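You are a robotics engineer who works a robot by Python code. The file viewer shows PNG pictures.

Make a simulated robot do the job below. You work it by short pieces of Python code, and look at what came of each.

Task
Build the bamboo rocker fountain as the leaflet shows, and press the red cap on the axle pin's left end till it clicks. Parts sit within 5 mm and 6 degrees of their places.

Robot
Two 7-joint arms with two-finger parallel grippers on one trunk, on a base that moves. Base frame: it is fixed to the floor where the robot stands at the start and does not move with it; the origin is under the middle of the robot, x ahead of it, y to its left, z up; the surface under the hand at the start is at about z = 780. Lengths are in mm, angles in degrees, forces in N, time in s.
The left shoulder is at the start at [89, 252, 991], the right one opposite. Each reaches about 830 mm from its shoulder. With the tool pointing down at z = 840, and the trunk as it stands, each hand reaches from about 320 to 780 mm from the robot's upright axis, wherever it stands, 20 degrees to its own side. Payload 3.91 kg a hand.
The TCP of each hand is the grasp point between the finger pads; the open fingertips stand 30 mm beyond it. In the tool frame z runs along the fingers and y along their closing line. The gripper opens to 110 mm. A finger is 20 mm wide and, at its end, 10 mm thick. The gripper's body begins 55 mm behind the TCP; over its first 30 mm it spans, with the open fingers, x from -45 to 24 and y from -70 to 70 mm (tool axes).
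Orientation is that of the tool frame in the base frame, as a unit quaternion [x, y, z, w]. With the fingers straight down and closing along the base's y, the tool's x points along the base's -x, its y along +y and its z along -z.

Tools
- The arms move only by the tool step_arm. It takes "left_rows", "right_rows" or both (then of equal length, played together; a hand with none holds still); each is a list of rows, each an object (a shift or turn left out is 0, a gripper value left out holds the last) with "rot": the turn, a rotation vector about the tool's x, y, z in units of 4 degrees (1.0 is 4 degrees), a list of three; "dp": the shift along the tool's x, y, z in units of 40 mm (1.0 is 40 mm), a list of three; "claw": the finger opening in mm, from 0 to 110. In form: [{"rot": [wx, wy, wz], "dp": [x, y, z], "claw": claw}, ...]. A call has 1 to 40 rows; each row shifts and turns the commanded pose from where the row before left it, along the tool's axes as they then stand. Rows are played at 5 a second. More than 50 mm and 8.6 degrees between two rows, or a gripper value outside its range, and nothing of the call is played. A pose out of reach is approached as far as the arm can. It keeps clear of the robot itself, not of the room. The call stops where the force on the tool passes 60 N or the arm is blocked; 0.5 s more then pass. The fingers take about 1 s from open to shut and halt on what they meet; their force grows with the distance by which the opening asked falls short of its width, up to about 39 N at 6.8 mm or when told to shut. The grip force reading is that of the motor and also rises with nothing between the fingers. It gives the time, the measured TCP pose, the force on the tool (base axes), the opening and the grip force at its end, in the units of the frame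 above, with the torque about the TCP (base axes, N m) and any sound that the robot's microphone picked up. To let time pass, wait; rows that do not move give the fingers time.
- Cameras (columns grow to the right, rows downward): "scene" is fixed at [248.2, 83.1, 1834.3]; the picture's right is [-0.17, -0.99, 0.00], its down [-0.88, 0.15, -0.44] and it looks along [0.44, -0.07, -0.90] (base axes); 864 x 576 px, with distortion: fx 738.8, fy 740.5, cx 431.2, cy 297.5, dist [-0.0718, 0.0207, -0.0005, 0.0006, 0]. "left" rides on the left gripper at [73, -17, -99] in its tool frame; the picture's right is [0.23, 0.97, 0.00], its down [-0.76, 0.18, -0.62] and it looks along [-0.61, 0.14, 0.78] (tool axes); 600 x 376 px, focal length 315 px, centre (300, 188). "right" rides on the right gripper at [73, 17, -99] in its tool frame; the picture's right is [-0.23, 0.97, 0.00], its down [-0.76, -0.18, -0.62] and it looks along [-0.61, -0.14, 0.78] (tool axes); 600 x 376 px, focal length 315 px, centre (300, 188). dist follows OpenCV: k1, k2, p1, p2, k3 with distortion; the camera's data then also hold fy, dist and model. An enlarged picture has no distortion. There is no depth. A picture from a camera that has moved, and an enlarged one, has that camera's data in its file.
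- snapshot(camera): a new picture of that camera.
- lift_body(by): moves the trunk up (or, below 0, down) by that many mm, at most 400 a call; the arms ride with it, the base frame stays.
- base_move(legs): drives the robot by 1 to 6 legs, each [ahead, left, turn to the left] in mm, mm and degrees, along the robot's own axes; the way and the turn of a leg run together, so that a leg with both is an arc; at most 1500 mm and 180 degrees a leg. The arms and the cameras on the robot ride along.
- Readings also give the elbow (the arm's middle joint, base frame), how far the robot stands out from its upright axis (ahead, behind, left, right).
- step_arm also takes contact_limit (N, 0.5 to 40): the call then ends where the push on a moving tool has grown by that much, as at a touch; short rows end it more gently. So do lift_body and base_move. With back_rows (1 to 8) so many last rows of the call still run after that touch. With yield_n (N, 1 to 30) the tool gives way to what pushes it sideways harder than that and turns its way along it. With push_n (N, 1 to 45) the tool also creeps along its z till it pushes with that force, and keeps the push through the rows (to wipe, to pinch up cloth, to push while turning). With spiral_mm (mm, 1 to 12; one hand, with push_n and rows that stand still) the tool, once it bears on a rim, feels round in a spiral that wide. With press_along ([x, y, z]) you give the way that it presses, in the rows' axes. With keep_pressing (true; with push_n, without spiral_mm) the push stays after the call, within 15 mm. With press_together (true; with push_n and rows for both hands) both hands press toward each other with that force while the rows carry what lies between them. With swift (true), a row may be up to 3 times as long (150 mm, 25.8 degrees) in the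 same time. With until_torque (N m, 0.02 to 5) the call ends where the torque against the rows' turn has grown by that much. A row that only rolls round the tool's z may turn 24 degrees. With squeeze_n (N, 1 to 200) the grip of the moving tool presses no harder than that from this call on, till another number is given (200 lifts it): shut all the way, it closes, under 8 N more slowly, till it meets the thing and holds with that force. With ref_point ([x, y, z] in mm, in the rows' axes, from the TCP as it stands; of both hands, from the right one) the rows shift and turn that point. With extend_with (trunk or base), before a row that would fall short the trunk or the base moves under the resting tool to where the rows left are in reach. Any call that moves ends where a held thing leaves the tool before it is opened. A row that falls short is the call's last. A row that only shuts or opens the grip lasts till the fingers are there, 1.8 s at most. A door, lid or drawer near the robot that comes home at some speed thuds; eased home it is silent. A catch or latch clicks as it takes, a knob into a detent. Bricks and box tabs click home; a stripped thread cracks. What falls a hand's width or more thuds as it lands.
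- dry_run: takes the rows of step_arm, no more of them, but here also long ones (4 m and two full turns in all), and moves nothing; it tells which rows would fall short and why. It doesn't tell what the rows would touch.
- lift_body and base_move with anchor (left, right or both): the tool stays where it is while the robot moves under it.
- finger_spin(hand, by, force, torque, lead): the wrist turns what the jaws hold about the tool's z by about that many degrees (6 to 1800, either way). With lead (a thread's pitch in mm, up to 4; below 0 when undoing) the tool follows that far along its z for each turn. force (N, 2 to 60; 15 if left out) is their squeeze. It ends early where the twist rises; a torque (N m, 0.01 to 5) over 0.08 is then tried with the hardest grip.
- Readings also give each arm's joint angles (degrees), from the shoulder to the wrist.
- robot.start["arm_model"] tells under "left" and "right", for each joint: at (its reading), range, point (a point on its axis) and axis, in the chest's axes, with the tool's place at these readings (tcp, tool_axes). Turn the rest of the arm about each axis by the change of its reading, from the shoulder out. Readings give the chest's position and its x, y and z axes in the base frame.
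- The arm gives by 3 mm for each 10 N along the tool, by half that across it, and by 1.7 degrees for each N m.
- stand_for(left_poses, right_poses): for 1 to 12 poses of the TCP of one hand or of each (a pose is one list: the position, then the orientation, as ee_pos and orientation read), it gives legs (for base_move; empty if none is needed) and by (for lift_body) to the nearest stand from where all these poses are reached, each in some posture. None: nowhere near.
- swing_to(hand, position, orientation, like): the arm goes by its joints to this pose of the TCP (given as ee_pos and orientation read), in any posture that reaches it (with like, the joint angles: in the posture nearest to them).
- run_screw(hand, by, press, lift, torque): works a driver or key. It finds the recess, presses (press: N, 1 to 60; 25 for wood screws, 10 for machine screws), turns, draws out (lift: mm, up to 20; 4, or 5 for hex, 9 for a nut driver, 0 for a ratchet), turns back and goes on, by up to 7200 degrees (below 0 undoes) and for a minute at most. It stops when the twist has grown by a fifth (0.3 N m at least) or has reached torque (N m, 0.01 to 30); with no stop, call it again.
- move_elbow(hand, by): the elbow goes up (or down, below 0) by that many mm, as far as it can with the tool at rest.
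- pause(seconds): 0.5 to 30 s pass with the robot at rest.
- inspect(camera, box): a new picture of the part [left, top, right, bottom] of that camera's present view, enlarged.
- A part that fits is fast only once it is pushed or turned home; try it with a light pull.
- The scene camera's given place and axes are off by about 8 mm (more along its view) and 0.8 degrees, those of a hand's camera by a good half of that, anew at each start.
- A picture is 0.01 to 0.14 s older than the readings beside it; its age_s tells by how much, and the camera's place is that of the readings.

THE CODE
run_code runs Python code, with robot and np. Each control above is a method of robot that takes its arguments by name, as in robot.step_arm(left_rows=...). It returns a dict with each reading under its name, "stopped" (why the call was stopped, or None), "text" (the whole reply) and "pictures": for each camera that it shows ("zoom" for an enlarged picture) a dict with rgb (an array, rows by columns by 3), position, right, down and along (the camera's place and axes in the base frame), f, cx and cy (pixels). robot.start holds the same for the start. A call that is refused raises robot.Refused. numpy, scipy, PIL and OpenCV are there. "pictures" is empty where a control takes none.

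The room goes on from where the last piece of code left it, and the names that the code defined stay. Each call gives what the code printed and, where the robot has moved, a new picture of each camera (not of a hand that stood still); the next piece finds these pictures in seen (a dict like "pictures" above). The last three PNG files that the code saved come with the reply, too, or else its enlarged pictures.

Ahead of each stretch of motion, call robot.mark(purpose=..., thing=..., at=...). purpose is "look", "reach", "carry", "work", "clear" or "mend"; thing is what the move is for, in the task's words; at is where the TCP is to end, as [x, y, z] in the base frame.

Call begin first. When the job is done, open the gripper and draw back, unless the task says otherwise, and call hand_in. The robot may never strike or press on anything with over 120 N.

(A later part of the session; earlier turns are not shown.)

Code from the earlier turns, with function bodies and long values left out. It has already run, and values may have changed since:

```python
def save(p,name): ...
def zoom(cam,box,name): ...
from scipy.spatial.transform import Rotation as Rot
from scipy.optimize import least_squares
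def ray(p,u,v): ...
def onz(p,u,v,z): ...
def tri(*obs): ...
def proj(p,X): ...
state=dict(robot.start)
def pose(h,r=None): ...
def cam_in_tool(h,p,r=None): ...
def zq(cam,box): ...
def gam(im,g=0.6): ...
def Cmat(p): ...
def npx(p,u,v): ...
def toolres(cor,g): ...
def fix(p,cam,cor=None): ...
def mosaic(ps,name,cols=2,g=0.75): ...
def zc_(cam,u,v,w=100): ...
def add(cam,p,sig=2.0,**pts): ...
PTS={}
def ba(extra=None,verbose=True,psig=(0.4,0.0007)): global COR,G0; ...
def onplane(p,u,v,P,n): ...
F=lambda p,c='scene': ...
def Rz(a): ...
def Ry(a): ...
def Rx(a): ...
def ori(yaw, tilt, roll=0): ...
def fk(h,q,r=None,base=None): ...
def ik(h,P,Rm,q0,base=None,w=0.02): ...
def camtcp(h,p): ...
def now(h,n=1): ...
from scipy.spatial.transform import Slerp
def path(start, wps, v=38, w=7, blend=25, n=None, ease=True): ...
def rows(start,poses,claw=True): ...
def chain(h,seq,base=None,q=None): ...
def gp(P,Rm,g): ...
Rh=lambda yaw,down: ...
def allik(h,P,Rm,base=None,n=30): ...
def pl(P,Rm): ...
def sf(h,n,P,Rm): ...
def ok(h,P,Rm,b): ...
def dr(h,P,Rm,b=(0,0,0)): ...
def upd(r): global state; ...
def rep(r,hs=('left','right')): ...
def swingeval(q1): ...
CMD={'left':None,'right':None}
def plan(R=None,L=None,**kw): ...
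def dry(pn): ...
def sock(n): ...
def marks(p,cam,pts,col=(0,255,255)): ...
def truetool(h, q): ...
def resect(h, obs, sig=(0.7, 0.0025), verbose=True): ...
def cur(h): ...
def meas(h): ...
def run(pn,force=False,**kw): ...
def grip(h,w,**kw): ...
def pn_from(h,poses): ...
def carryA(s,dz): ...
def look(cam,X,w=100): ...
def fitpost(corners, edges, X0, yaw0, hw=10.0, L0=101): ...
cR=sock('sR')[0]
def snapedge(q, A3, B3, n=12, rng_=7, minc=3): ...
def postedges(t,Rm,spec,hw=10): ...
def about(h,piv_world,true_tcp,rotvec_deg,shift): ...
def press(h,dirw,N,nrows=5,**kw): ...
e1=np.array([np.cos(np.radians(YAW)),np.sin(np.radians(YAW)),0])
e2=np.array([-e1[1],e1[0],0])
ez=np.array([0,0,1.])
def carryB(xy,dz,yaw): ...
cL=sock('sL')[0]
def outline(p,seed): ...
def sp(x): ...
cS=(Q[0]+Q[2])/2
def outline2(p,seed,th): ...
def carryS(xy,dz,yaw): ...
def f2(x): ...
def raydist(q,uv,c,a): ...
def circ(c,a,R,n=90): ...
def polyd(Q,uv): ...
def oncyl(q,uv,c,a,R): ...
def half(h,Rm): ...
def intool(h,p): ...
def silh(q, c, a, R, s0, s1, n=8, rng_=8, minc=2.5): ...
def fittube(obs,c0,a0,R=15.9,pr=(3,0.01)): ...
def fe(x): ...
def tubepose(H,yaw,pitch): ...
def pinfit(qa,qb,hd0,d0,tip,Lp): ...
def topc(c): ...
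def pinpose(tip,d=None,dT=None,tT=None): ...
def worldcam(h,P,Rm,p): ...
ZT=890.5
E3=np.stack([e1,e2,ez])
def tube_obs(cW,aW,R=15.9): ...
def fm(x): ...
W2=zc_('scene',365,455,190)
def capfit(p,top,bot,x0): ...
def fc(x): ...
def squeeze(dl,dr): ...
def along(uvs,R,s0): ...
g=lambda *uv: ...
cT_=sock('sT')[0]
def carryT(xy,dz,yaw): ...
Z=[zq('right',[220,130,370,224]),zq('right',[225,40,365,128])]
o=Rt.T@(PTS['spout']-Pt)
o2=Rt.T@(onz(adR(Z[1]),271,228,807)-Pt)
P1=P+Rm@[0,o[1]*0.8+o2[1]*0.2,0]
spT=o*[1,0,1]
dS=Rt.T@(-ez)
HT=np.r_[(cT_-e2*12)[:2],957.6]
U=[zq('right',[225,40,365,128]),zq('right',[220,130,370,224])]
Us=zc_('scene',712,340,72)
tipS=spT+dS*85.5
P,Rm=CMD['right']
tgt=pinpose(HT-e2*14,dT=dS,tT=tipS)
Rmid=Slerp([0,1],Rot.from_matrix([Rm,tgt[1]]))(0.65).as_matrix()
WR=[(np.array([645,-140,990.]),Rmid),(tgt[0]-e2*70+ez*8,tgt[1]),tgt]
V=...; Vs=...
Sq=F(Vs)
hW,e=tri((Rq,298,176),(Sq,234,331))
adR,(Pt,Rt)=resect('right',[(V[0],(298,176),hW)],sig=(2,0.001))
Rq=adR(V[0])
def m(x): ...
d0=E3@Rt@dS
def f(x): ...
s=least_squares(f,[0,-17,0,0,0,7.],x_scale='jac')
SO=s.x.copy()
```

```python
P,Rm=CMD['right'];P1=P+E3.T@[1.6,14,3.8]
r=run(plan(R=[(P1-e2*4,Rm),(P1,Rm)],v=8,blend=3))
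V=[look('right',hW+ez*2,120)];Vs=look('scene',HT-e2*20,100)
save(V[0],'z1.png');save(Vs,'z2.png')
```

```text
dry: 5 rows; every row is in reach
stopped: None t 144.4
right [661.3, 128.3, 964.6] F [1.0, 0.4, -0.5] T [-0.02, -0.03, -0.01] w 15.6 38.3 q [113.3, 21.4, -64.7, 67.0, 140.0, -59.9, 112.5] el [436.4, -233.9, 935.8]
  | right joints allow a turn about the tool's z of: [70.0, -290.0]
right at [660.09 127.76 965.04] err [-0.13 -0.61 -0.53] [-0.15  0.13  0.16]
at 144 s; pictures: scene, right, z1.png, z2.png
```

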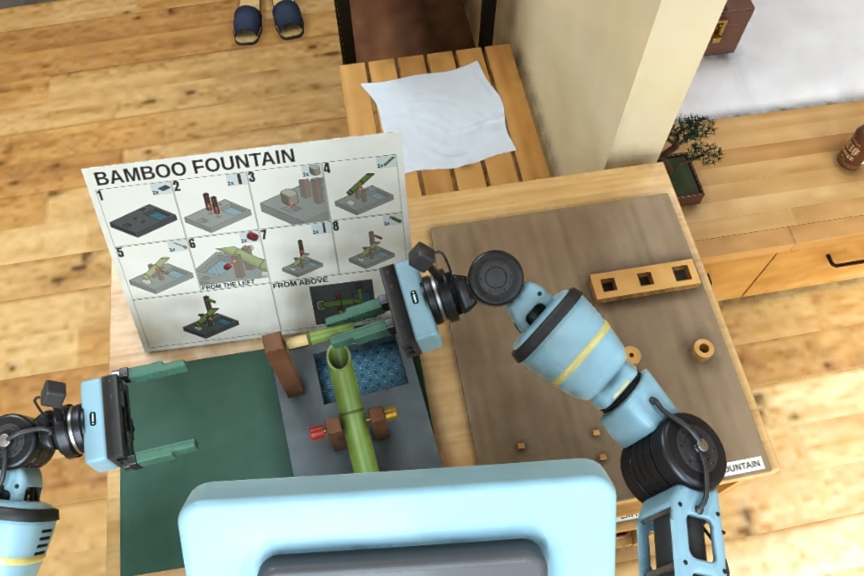

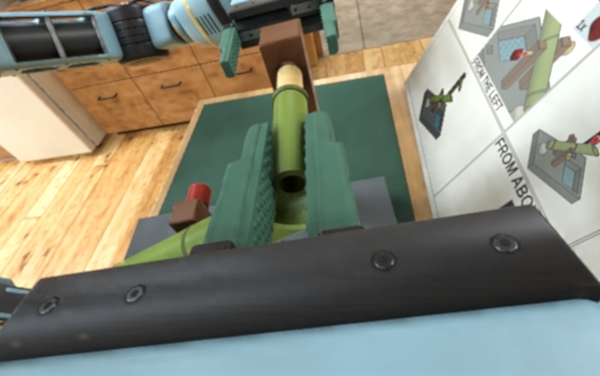

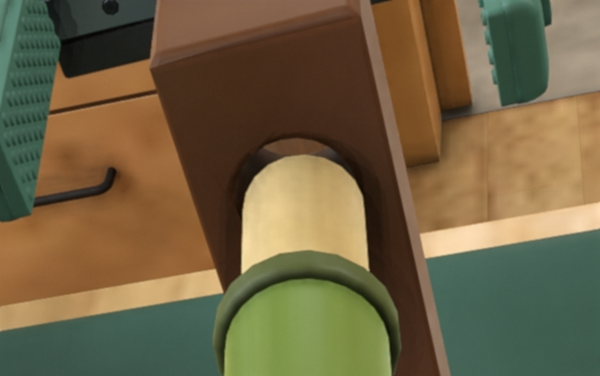

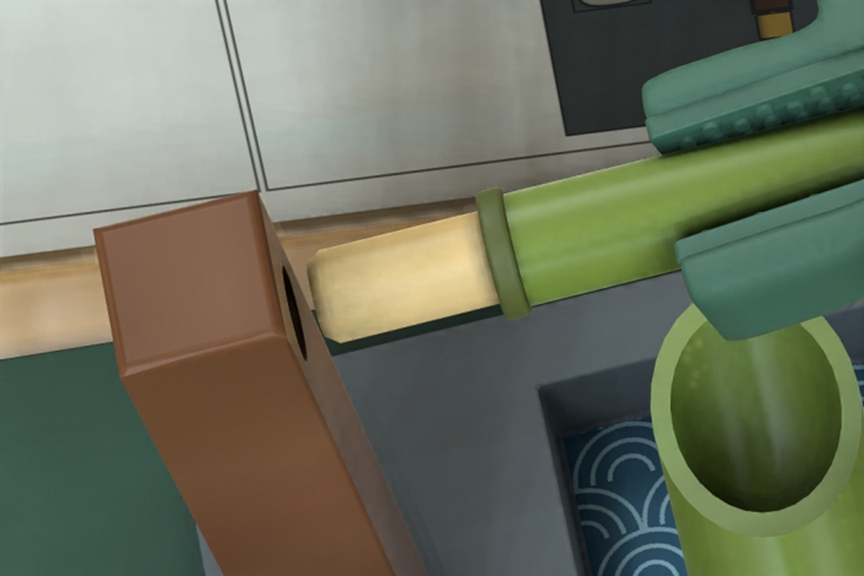

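```python
Sq=F(Vs);Rq=F(V[0],'right')
hW,e=tri((Rq,300,197),(Sq,294,313));adR,(Pt,Rt)=resect('right',[(V[0],(300,197),hW)],sig=(2,0.001));Rq=adR(V[0])
print('rim',[round(polyd(proj(Rq,circ(hW,e2,7.23)),uv),1) for uv in [(298,137),(259,149),(340,150),(236,195)]])
def f(x):
    c,a=m(np.r_[x,SO[3:5]]);R=7;r=[(abs(raydist(Sq,uv,c,a))-R)/0.15 for uv in [(320,250),(476,212),(342,343),(498,305)]]
    r+=[(abs(raydist(Rq,uv,c,a))-R)/0.12 for uv in [(242,225),(241,265),(366,220),(369,260)]]
    Q=proj(Rq,circ(c,a,R));r+=[polyd(Q,uv)/1.5 for uv in [(303,154),(262,169),(345,167)]]
    Q=proj(Sq,circ(c,a,R));r+=[polyd(Q,uv)/2 for uv in [(318,250),(340,343)]];return r
s=least_squares(f,[0,-5,0.],x_scale='jac');print(s.x,np.round(s.fun,1))
assert abs(s.x[0])<1.5 and abs(s.x[2])<1.5
P,Rm=CMD['right'];P1=P-E3.T@[s.x[0],0,s.x[2]];p0=meas('right')[0]
robot.mark(purpose='work',thing='spout',at=(P1+e2*29).tolist())
r=run(pn_from('right',[(P1+e2*d,Rm,0) for d in (1,3,5,8,12,16,20,24,27,30,33,35)]),contact_limit=3)
print('advanced',E3@(meas('right')[0]-p0))
Vs=look('scene',HT-e2*20,100);save(Vs,'z2.png')
```

```text
resect [-0.18  0.17  0.05] [-0. -0. -0.] res px [-0.  0.]
rim [np.float64(0.1), np.float64(1.6), np.float64(0.9), np.float64(1.5)]
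[ 0.65 -5.33  0.85] [-1.   0.1  0.6 -0.2 -0.3 -0.6 -0.4 -0.1  0.2  0.1  1.   0.4  0.7]
dry: 12 rows; every row is in reach
stopped: None t 147.1
right [656.6, 159.9, 964.4] F [0.9, -1.7, 0.2] T [0.0, -0.04, -0.02] w 15.6 38.3 q [113.4, 17.9, -65.3, 66.7, 138.2, -57.0, 113.9] el [440.2, -215.0, 936.2]
  | right joints allow a turn about the tool's z of: [70.0, -290.0]
right at [656.03 160.1  964.51] err [ 0.26 -2.99 -0.2 ] [-0.12  0.15  0.12]
advanced [-0.52 32.59 -0.52]
at 147 s; pictures: scene, right, z2.png
```

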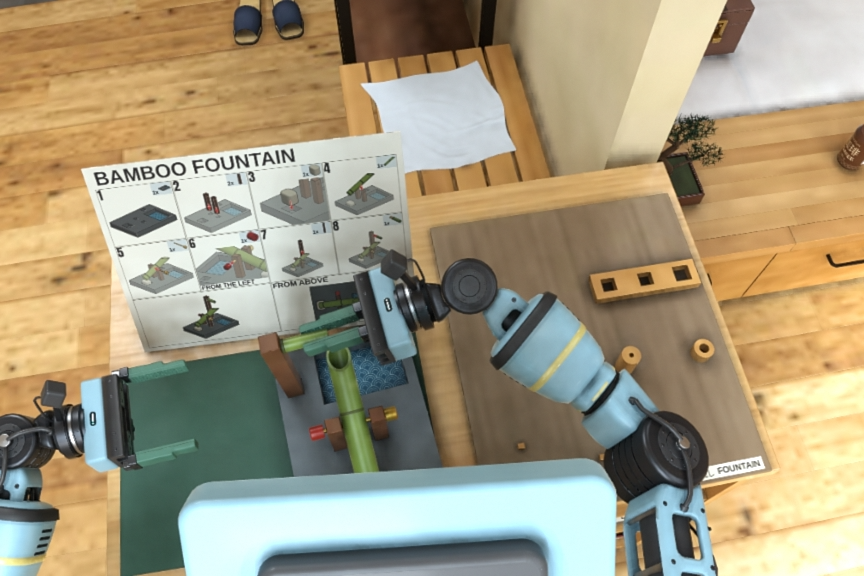

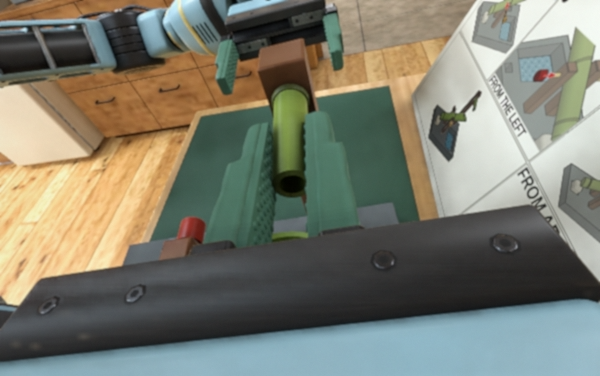

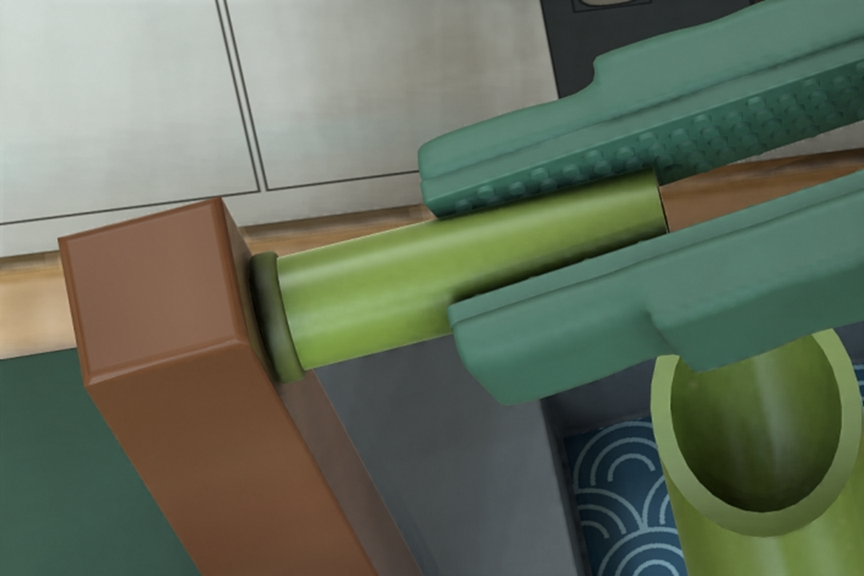

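```python
P,Rm=CMD['right']
robot.mark(purpose='clear',thing='spout',at=(P-e2*130+ez*45).tolist())
r=run(pn_from('right',[(P-e2*1.5,Rm,0),(P-e2*3,Rm,0),(P-e2*3.5,Rm,20),(P-e2*3.5,Rm,32)]))
P,Rm=CMD['right']
r=run(plan(R=[(P-e2*50+ez*3,Rm,45),(P-e2*130+ez*45,Rm,70)],v=30,blend=15))
Vs=look('scene',HT-e2*20,110);save(Vs,'z2.png')
Vr=[look('right',HT-e2*20,150),zq('left',[150,0,480,207])];mosaic(Vr,'z1.png')
Va=zc_('scene',340,400,200);save(Va,'z3.png')
```

```text
dry: 4 rows; every row is in reach
stopped: None t 148.4
right [656.3, 159.8, 962.4] F [0.5, 0.4, 0.1] T [-0.01, 0.0, 0.01] w 32.2 0.1 q [113.1, 18.0, -65.0, 66.6, 138.4, -57.2, 113.5] el [441.0, -215.1, 935.4]
  | right joints allow a turn about the tool's z of: [70.0, -290.0]
right at [656.2  158.92 962.46] err [ 0.05 -0.7  -2.26] [0.09 0.1  0.16]
dry: 8 rows; every row is in reach
stopped: None t 150.7
right [671.3, 28.7, 1009.0] F [-0.2, 0.6, 0.2] T [0.0, -0.01, 0.02] w 69.5 0.1 q [115.8, 29.2, -59.7, 64.0, 142.8, -71.8, 112.8] el [423.8, -279.4, 955.9]
  | right joints allow a turn about the tool's z of: [70.0, -300.0]
right at [ 671.17   27.5  1008.26] err [ 0.89 -2.88 -1.45] [0.14 0.07 0.36]
at 151 s; pictures: scene, right, z2.png, z1.png, z3.png
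```

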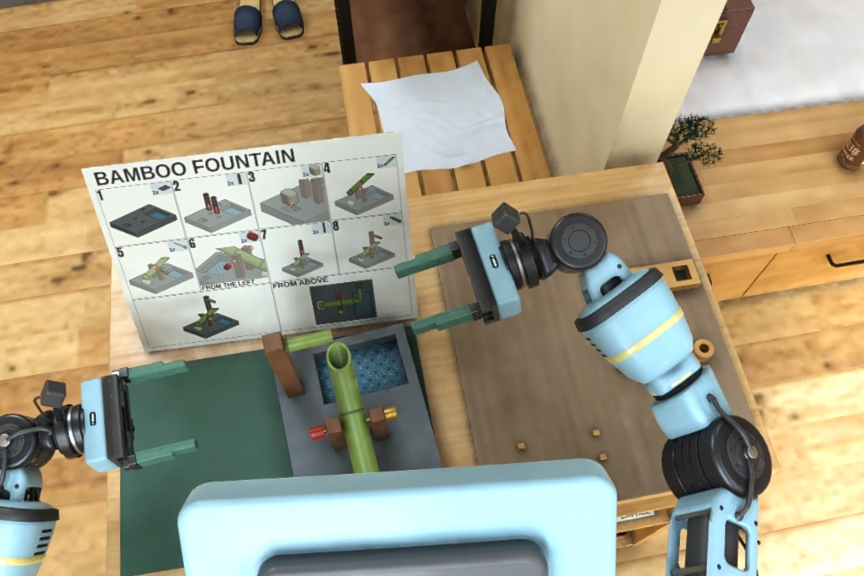

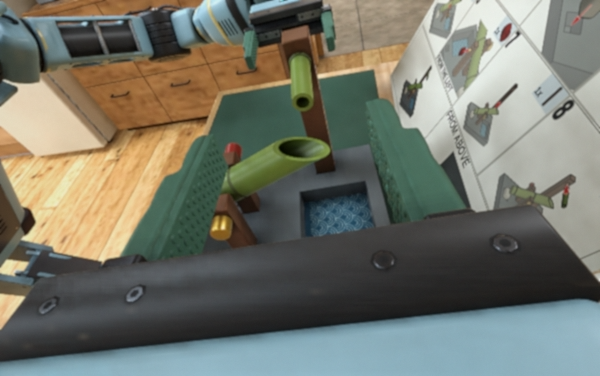

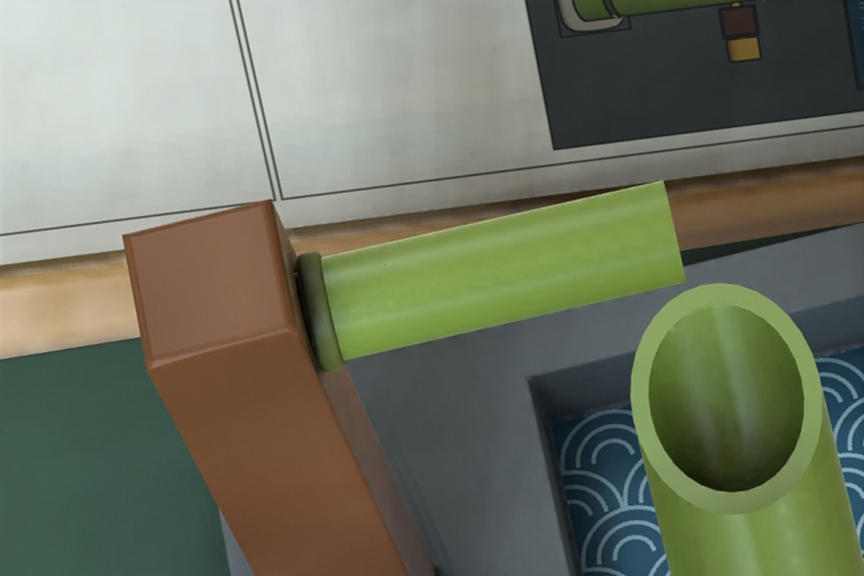

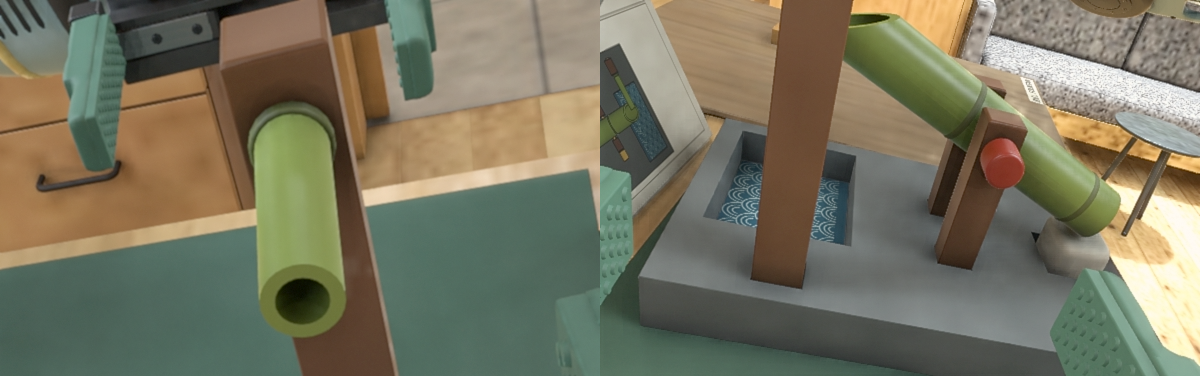

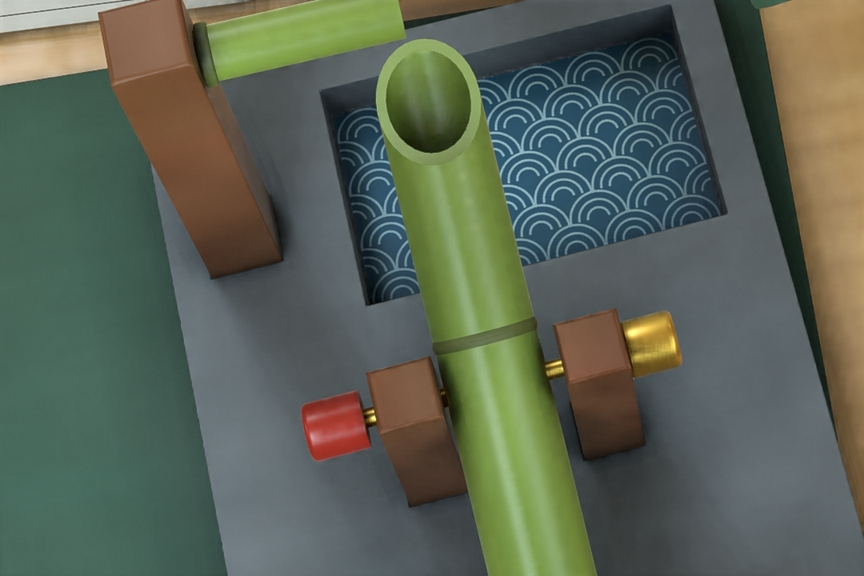

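```python
r=robot.pause(seconds=2);print(r.get('heard'),r['left_grip_width'],r['right_grip_width'])
Vs2=look('scene',HT-e2*20,110);print('picture change',np.abs(Vs2['rgb'].astype(float)-Vs['rgb']).mean())
Sq=F(Vs)
print('tall post top',E3@(np.mean([onz(Sq,*uv,976.2) for uv in [(123,236),(273,199),(299,331),(149,373)]],0)-np.r_[cT_[:2],976.2]))
Rq=F(Vr[0],'right');endW,e=tri((Sq,675,231),(Rq,302,301));hW2,e2_=tri((Sq,335,308),(Rq,293,153))
print('spout end',E3@(endW-HT),e,'collar',E3@(hW2-HT),e2_,'droop',np.degrees(np.arctan2((endW-hW2)[2],-(endW-hW2)@e2)))
q=F(Va);print('plate corners',onz(q,366,305,cR[2])-PTS['pnl'],onz(q,728,213,cR[2])-PTS['pnr'])
for n,c,uvs in (('left post',cL,[(367,373),(431,357),(443,418),(378,434)]),('right post',cR,[(554,324),(617,309),(631,368),(567,384)])):
    print(n,E3@(np.mean([onz(q,*uv,ZT) for uv in uvs],0)-np.r_[c[:2],ZT]))
Sq=F(W2);print('stone top centre',E3@(onz(Sq,476,447,826)-cS))
save(Vs2,'z2.png');save(zq('left',[330,30,470,170]),'z1.png')
```

```text
None 99.8 69.5
picture change 2.749557934670782
tall post top [0.47 0.08 0.  ]
spout end [ -0.74 -60.19  -1.15] [0.4, 0.4] collar [-0.61 -4.6   0.44] [0.4, 0.4] droop -1.6479023033084503
plate corners [ 0.41 -0.    0.05] [ 0.3  -0.01  0.  ]
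left post [ 0.32 -0.18  0.  ]
right post [ 0.57 -0.41  0.  ]
stone top centre [-0.22 -2.2  15.76]
at 153 s; pictures: scene, z2.png, z1.png
```

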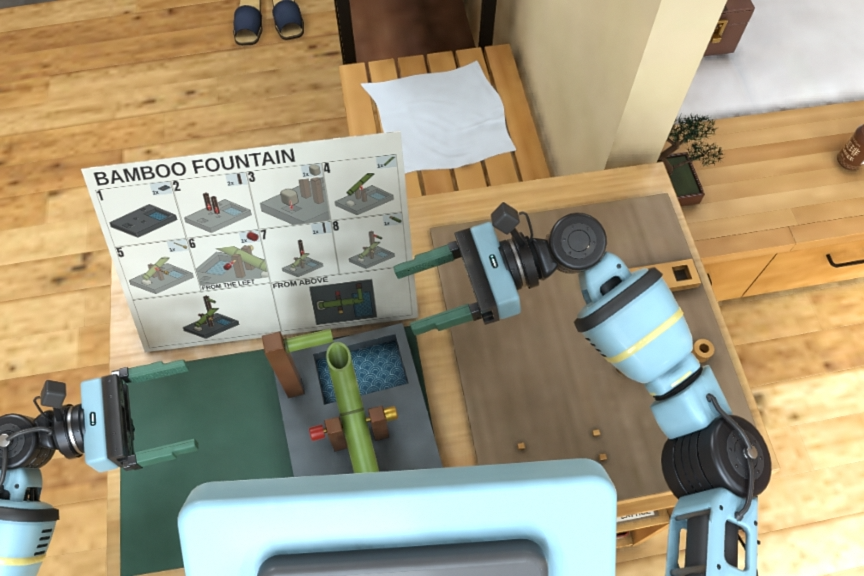

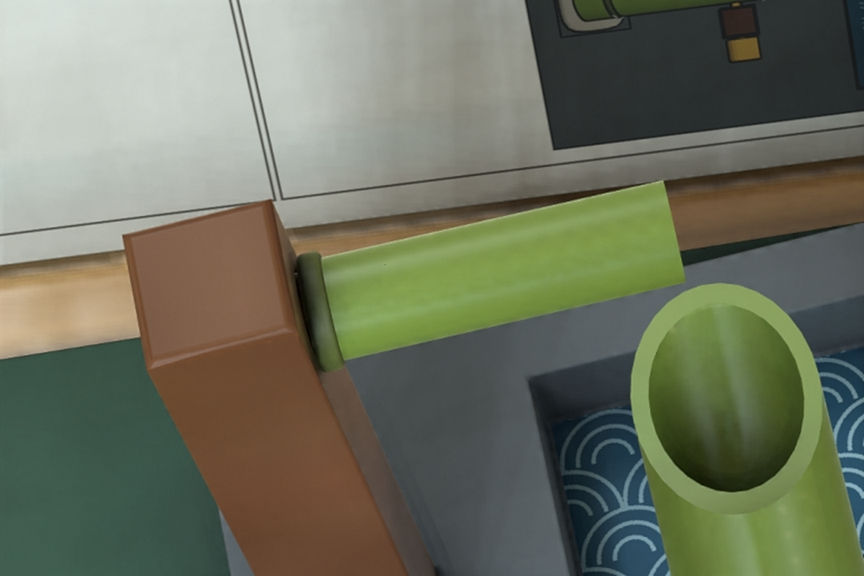

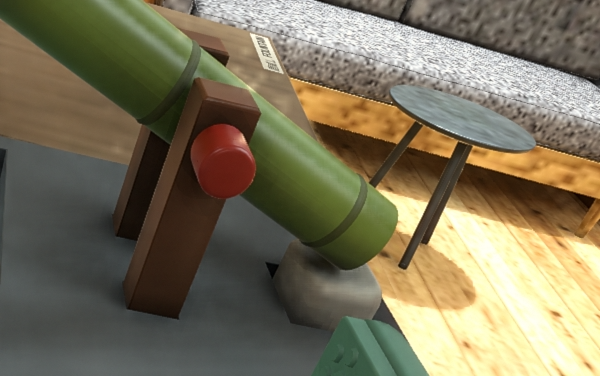

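Request:
hand_in()

```text
Handed in.
```

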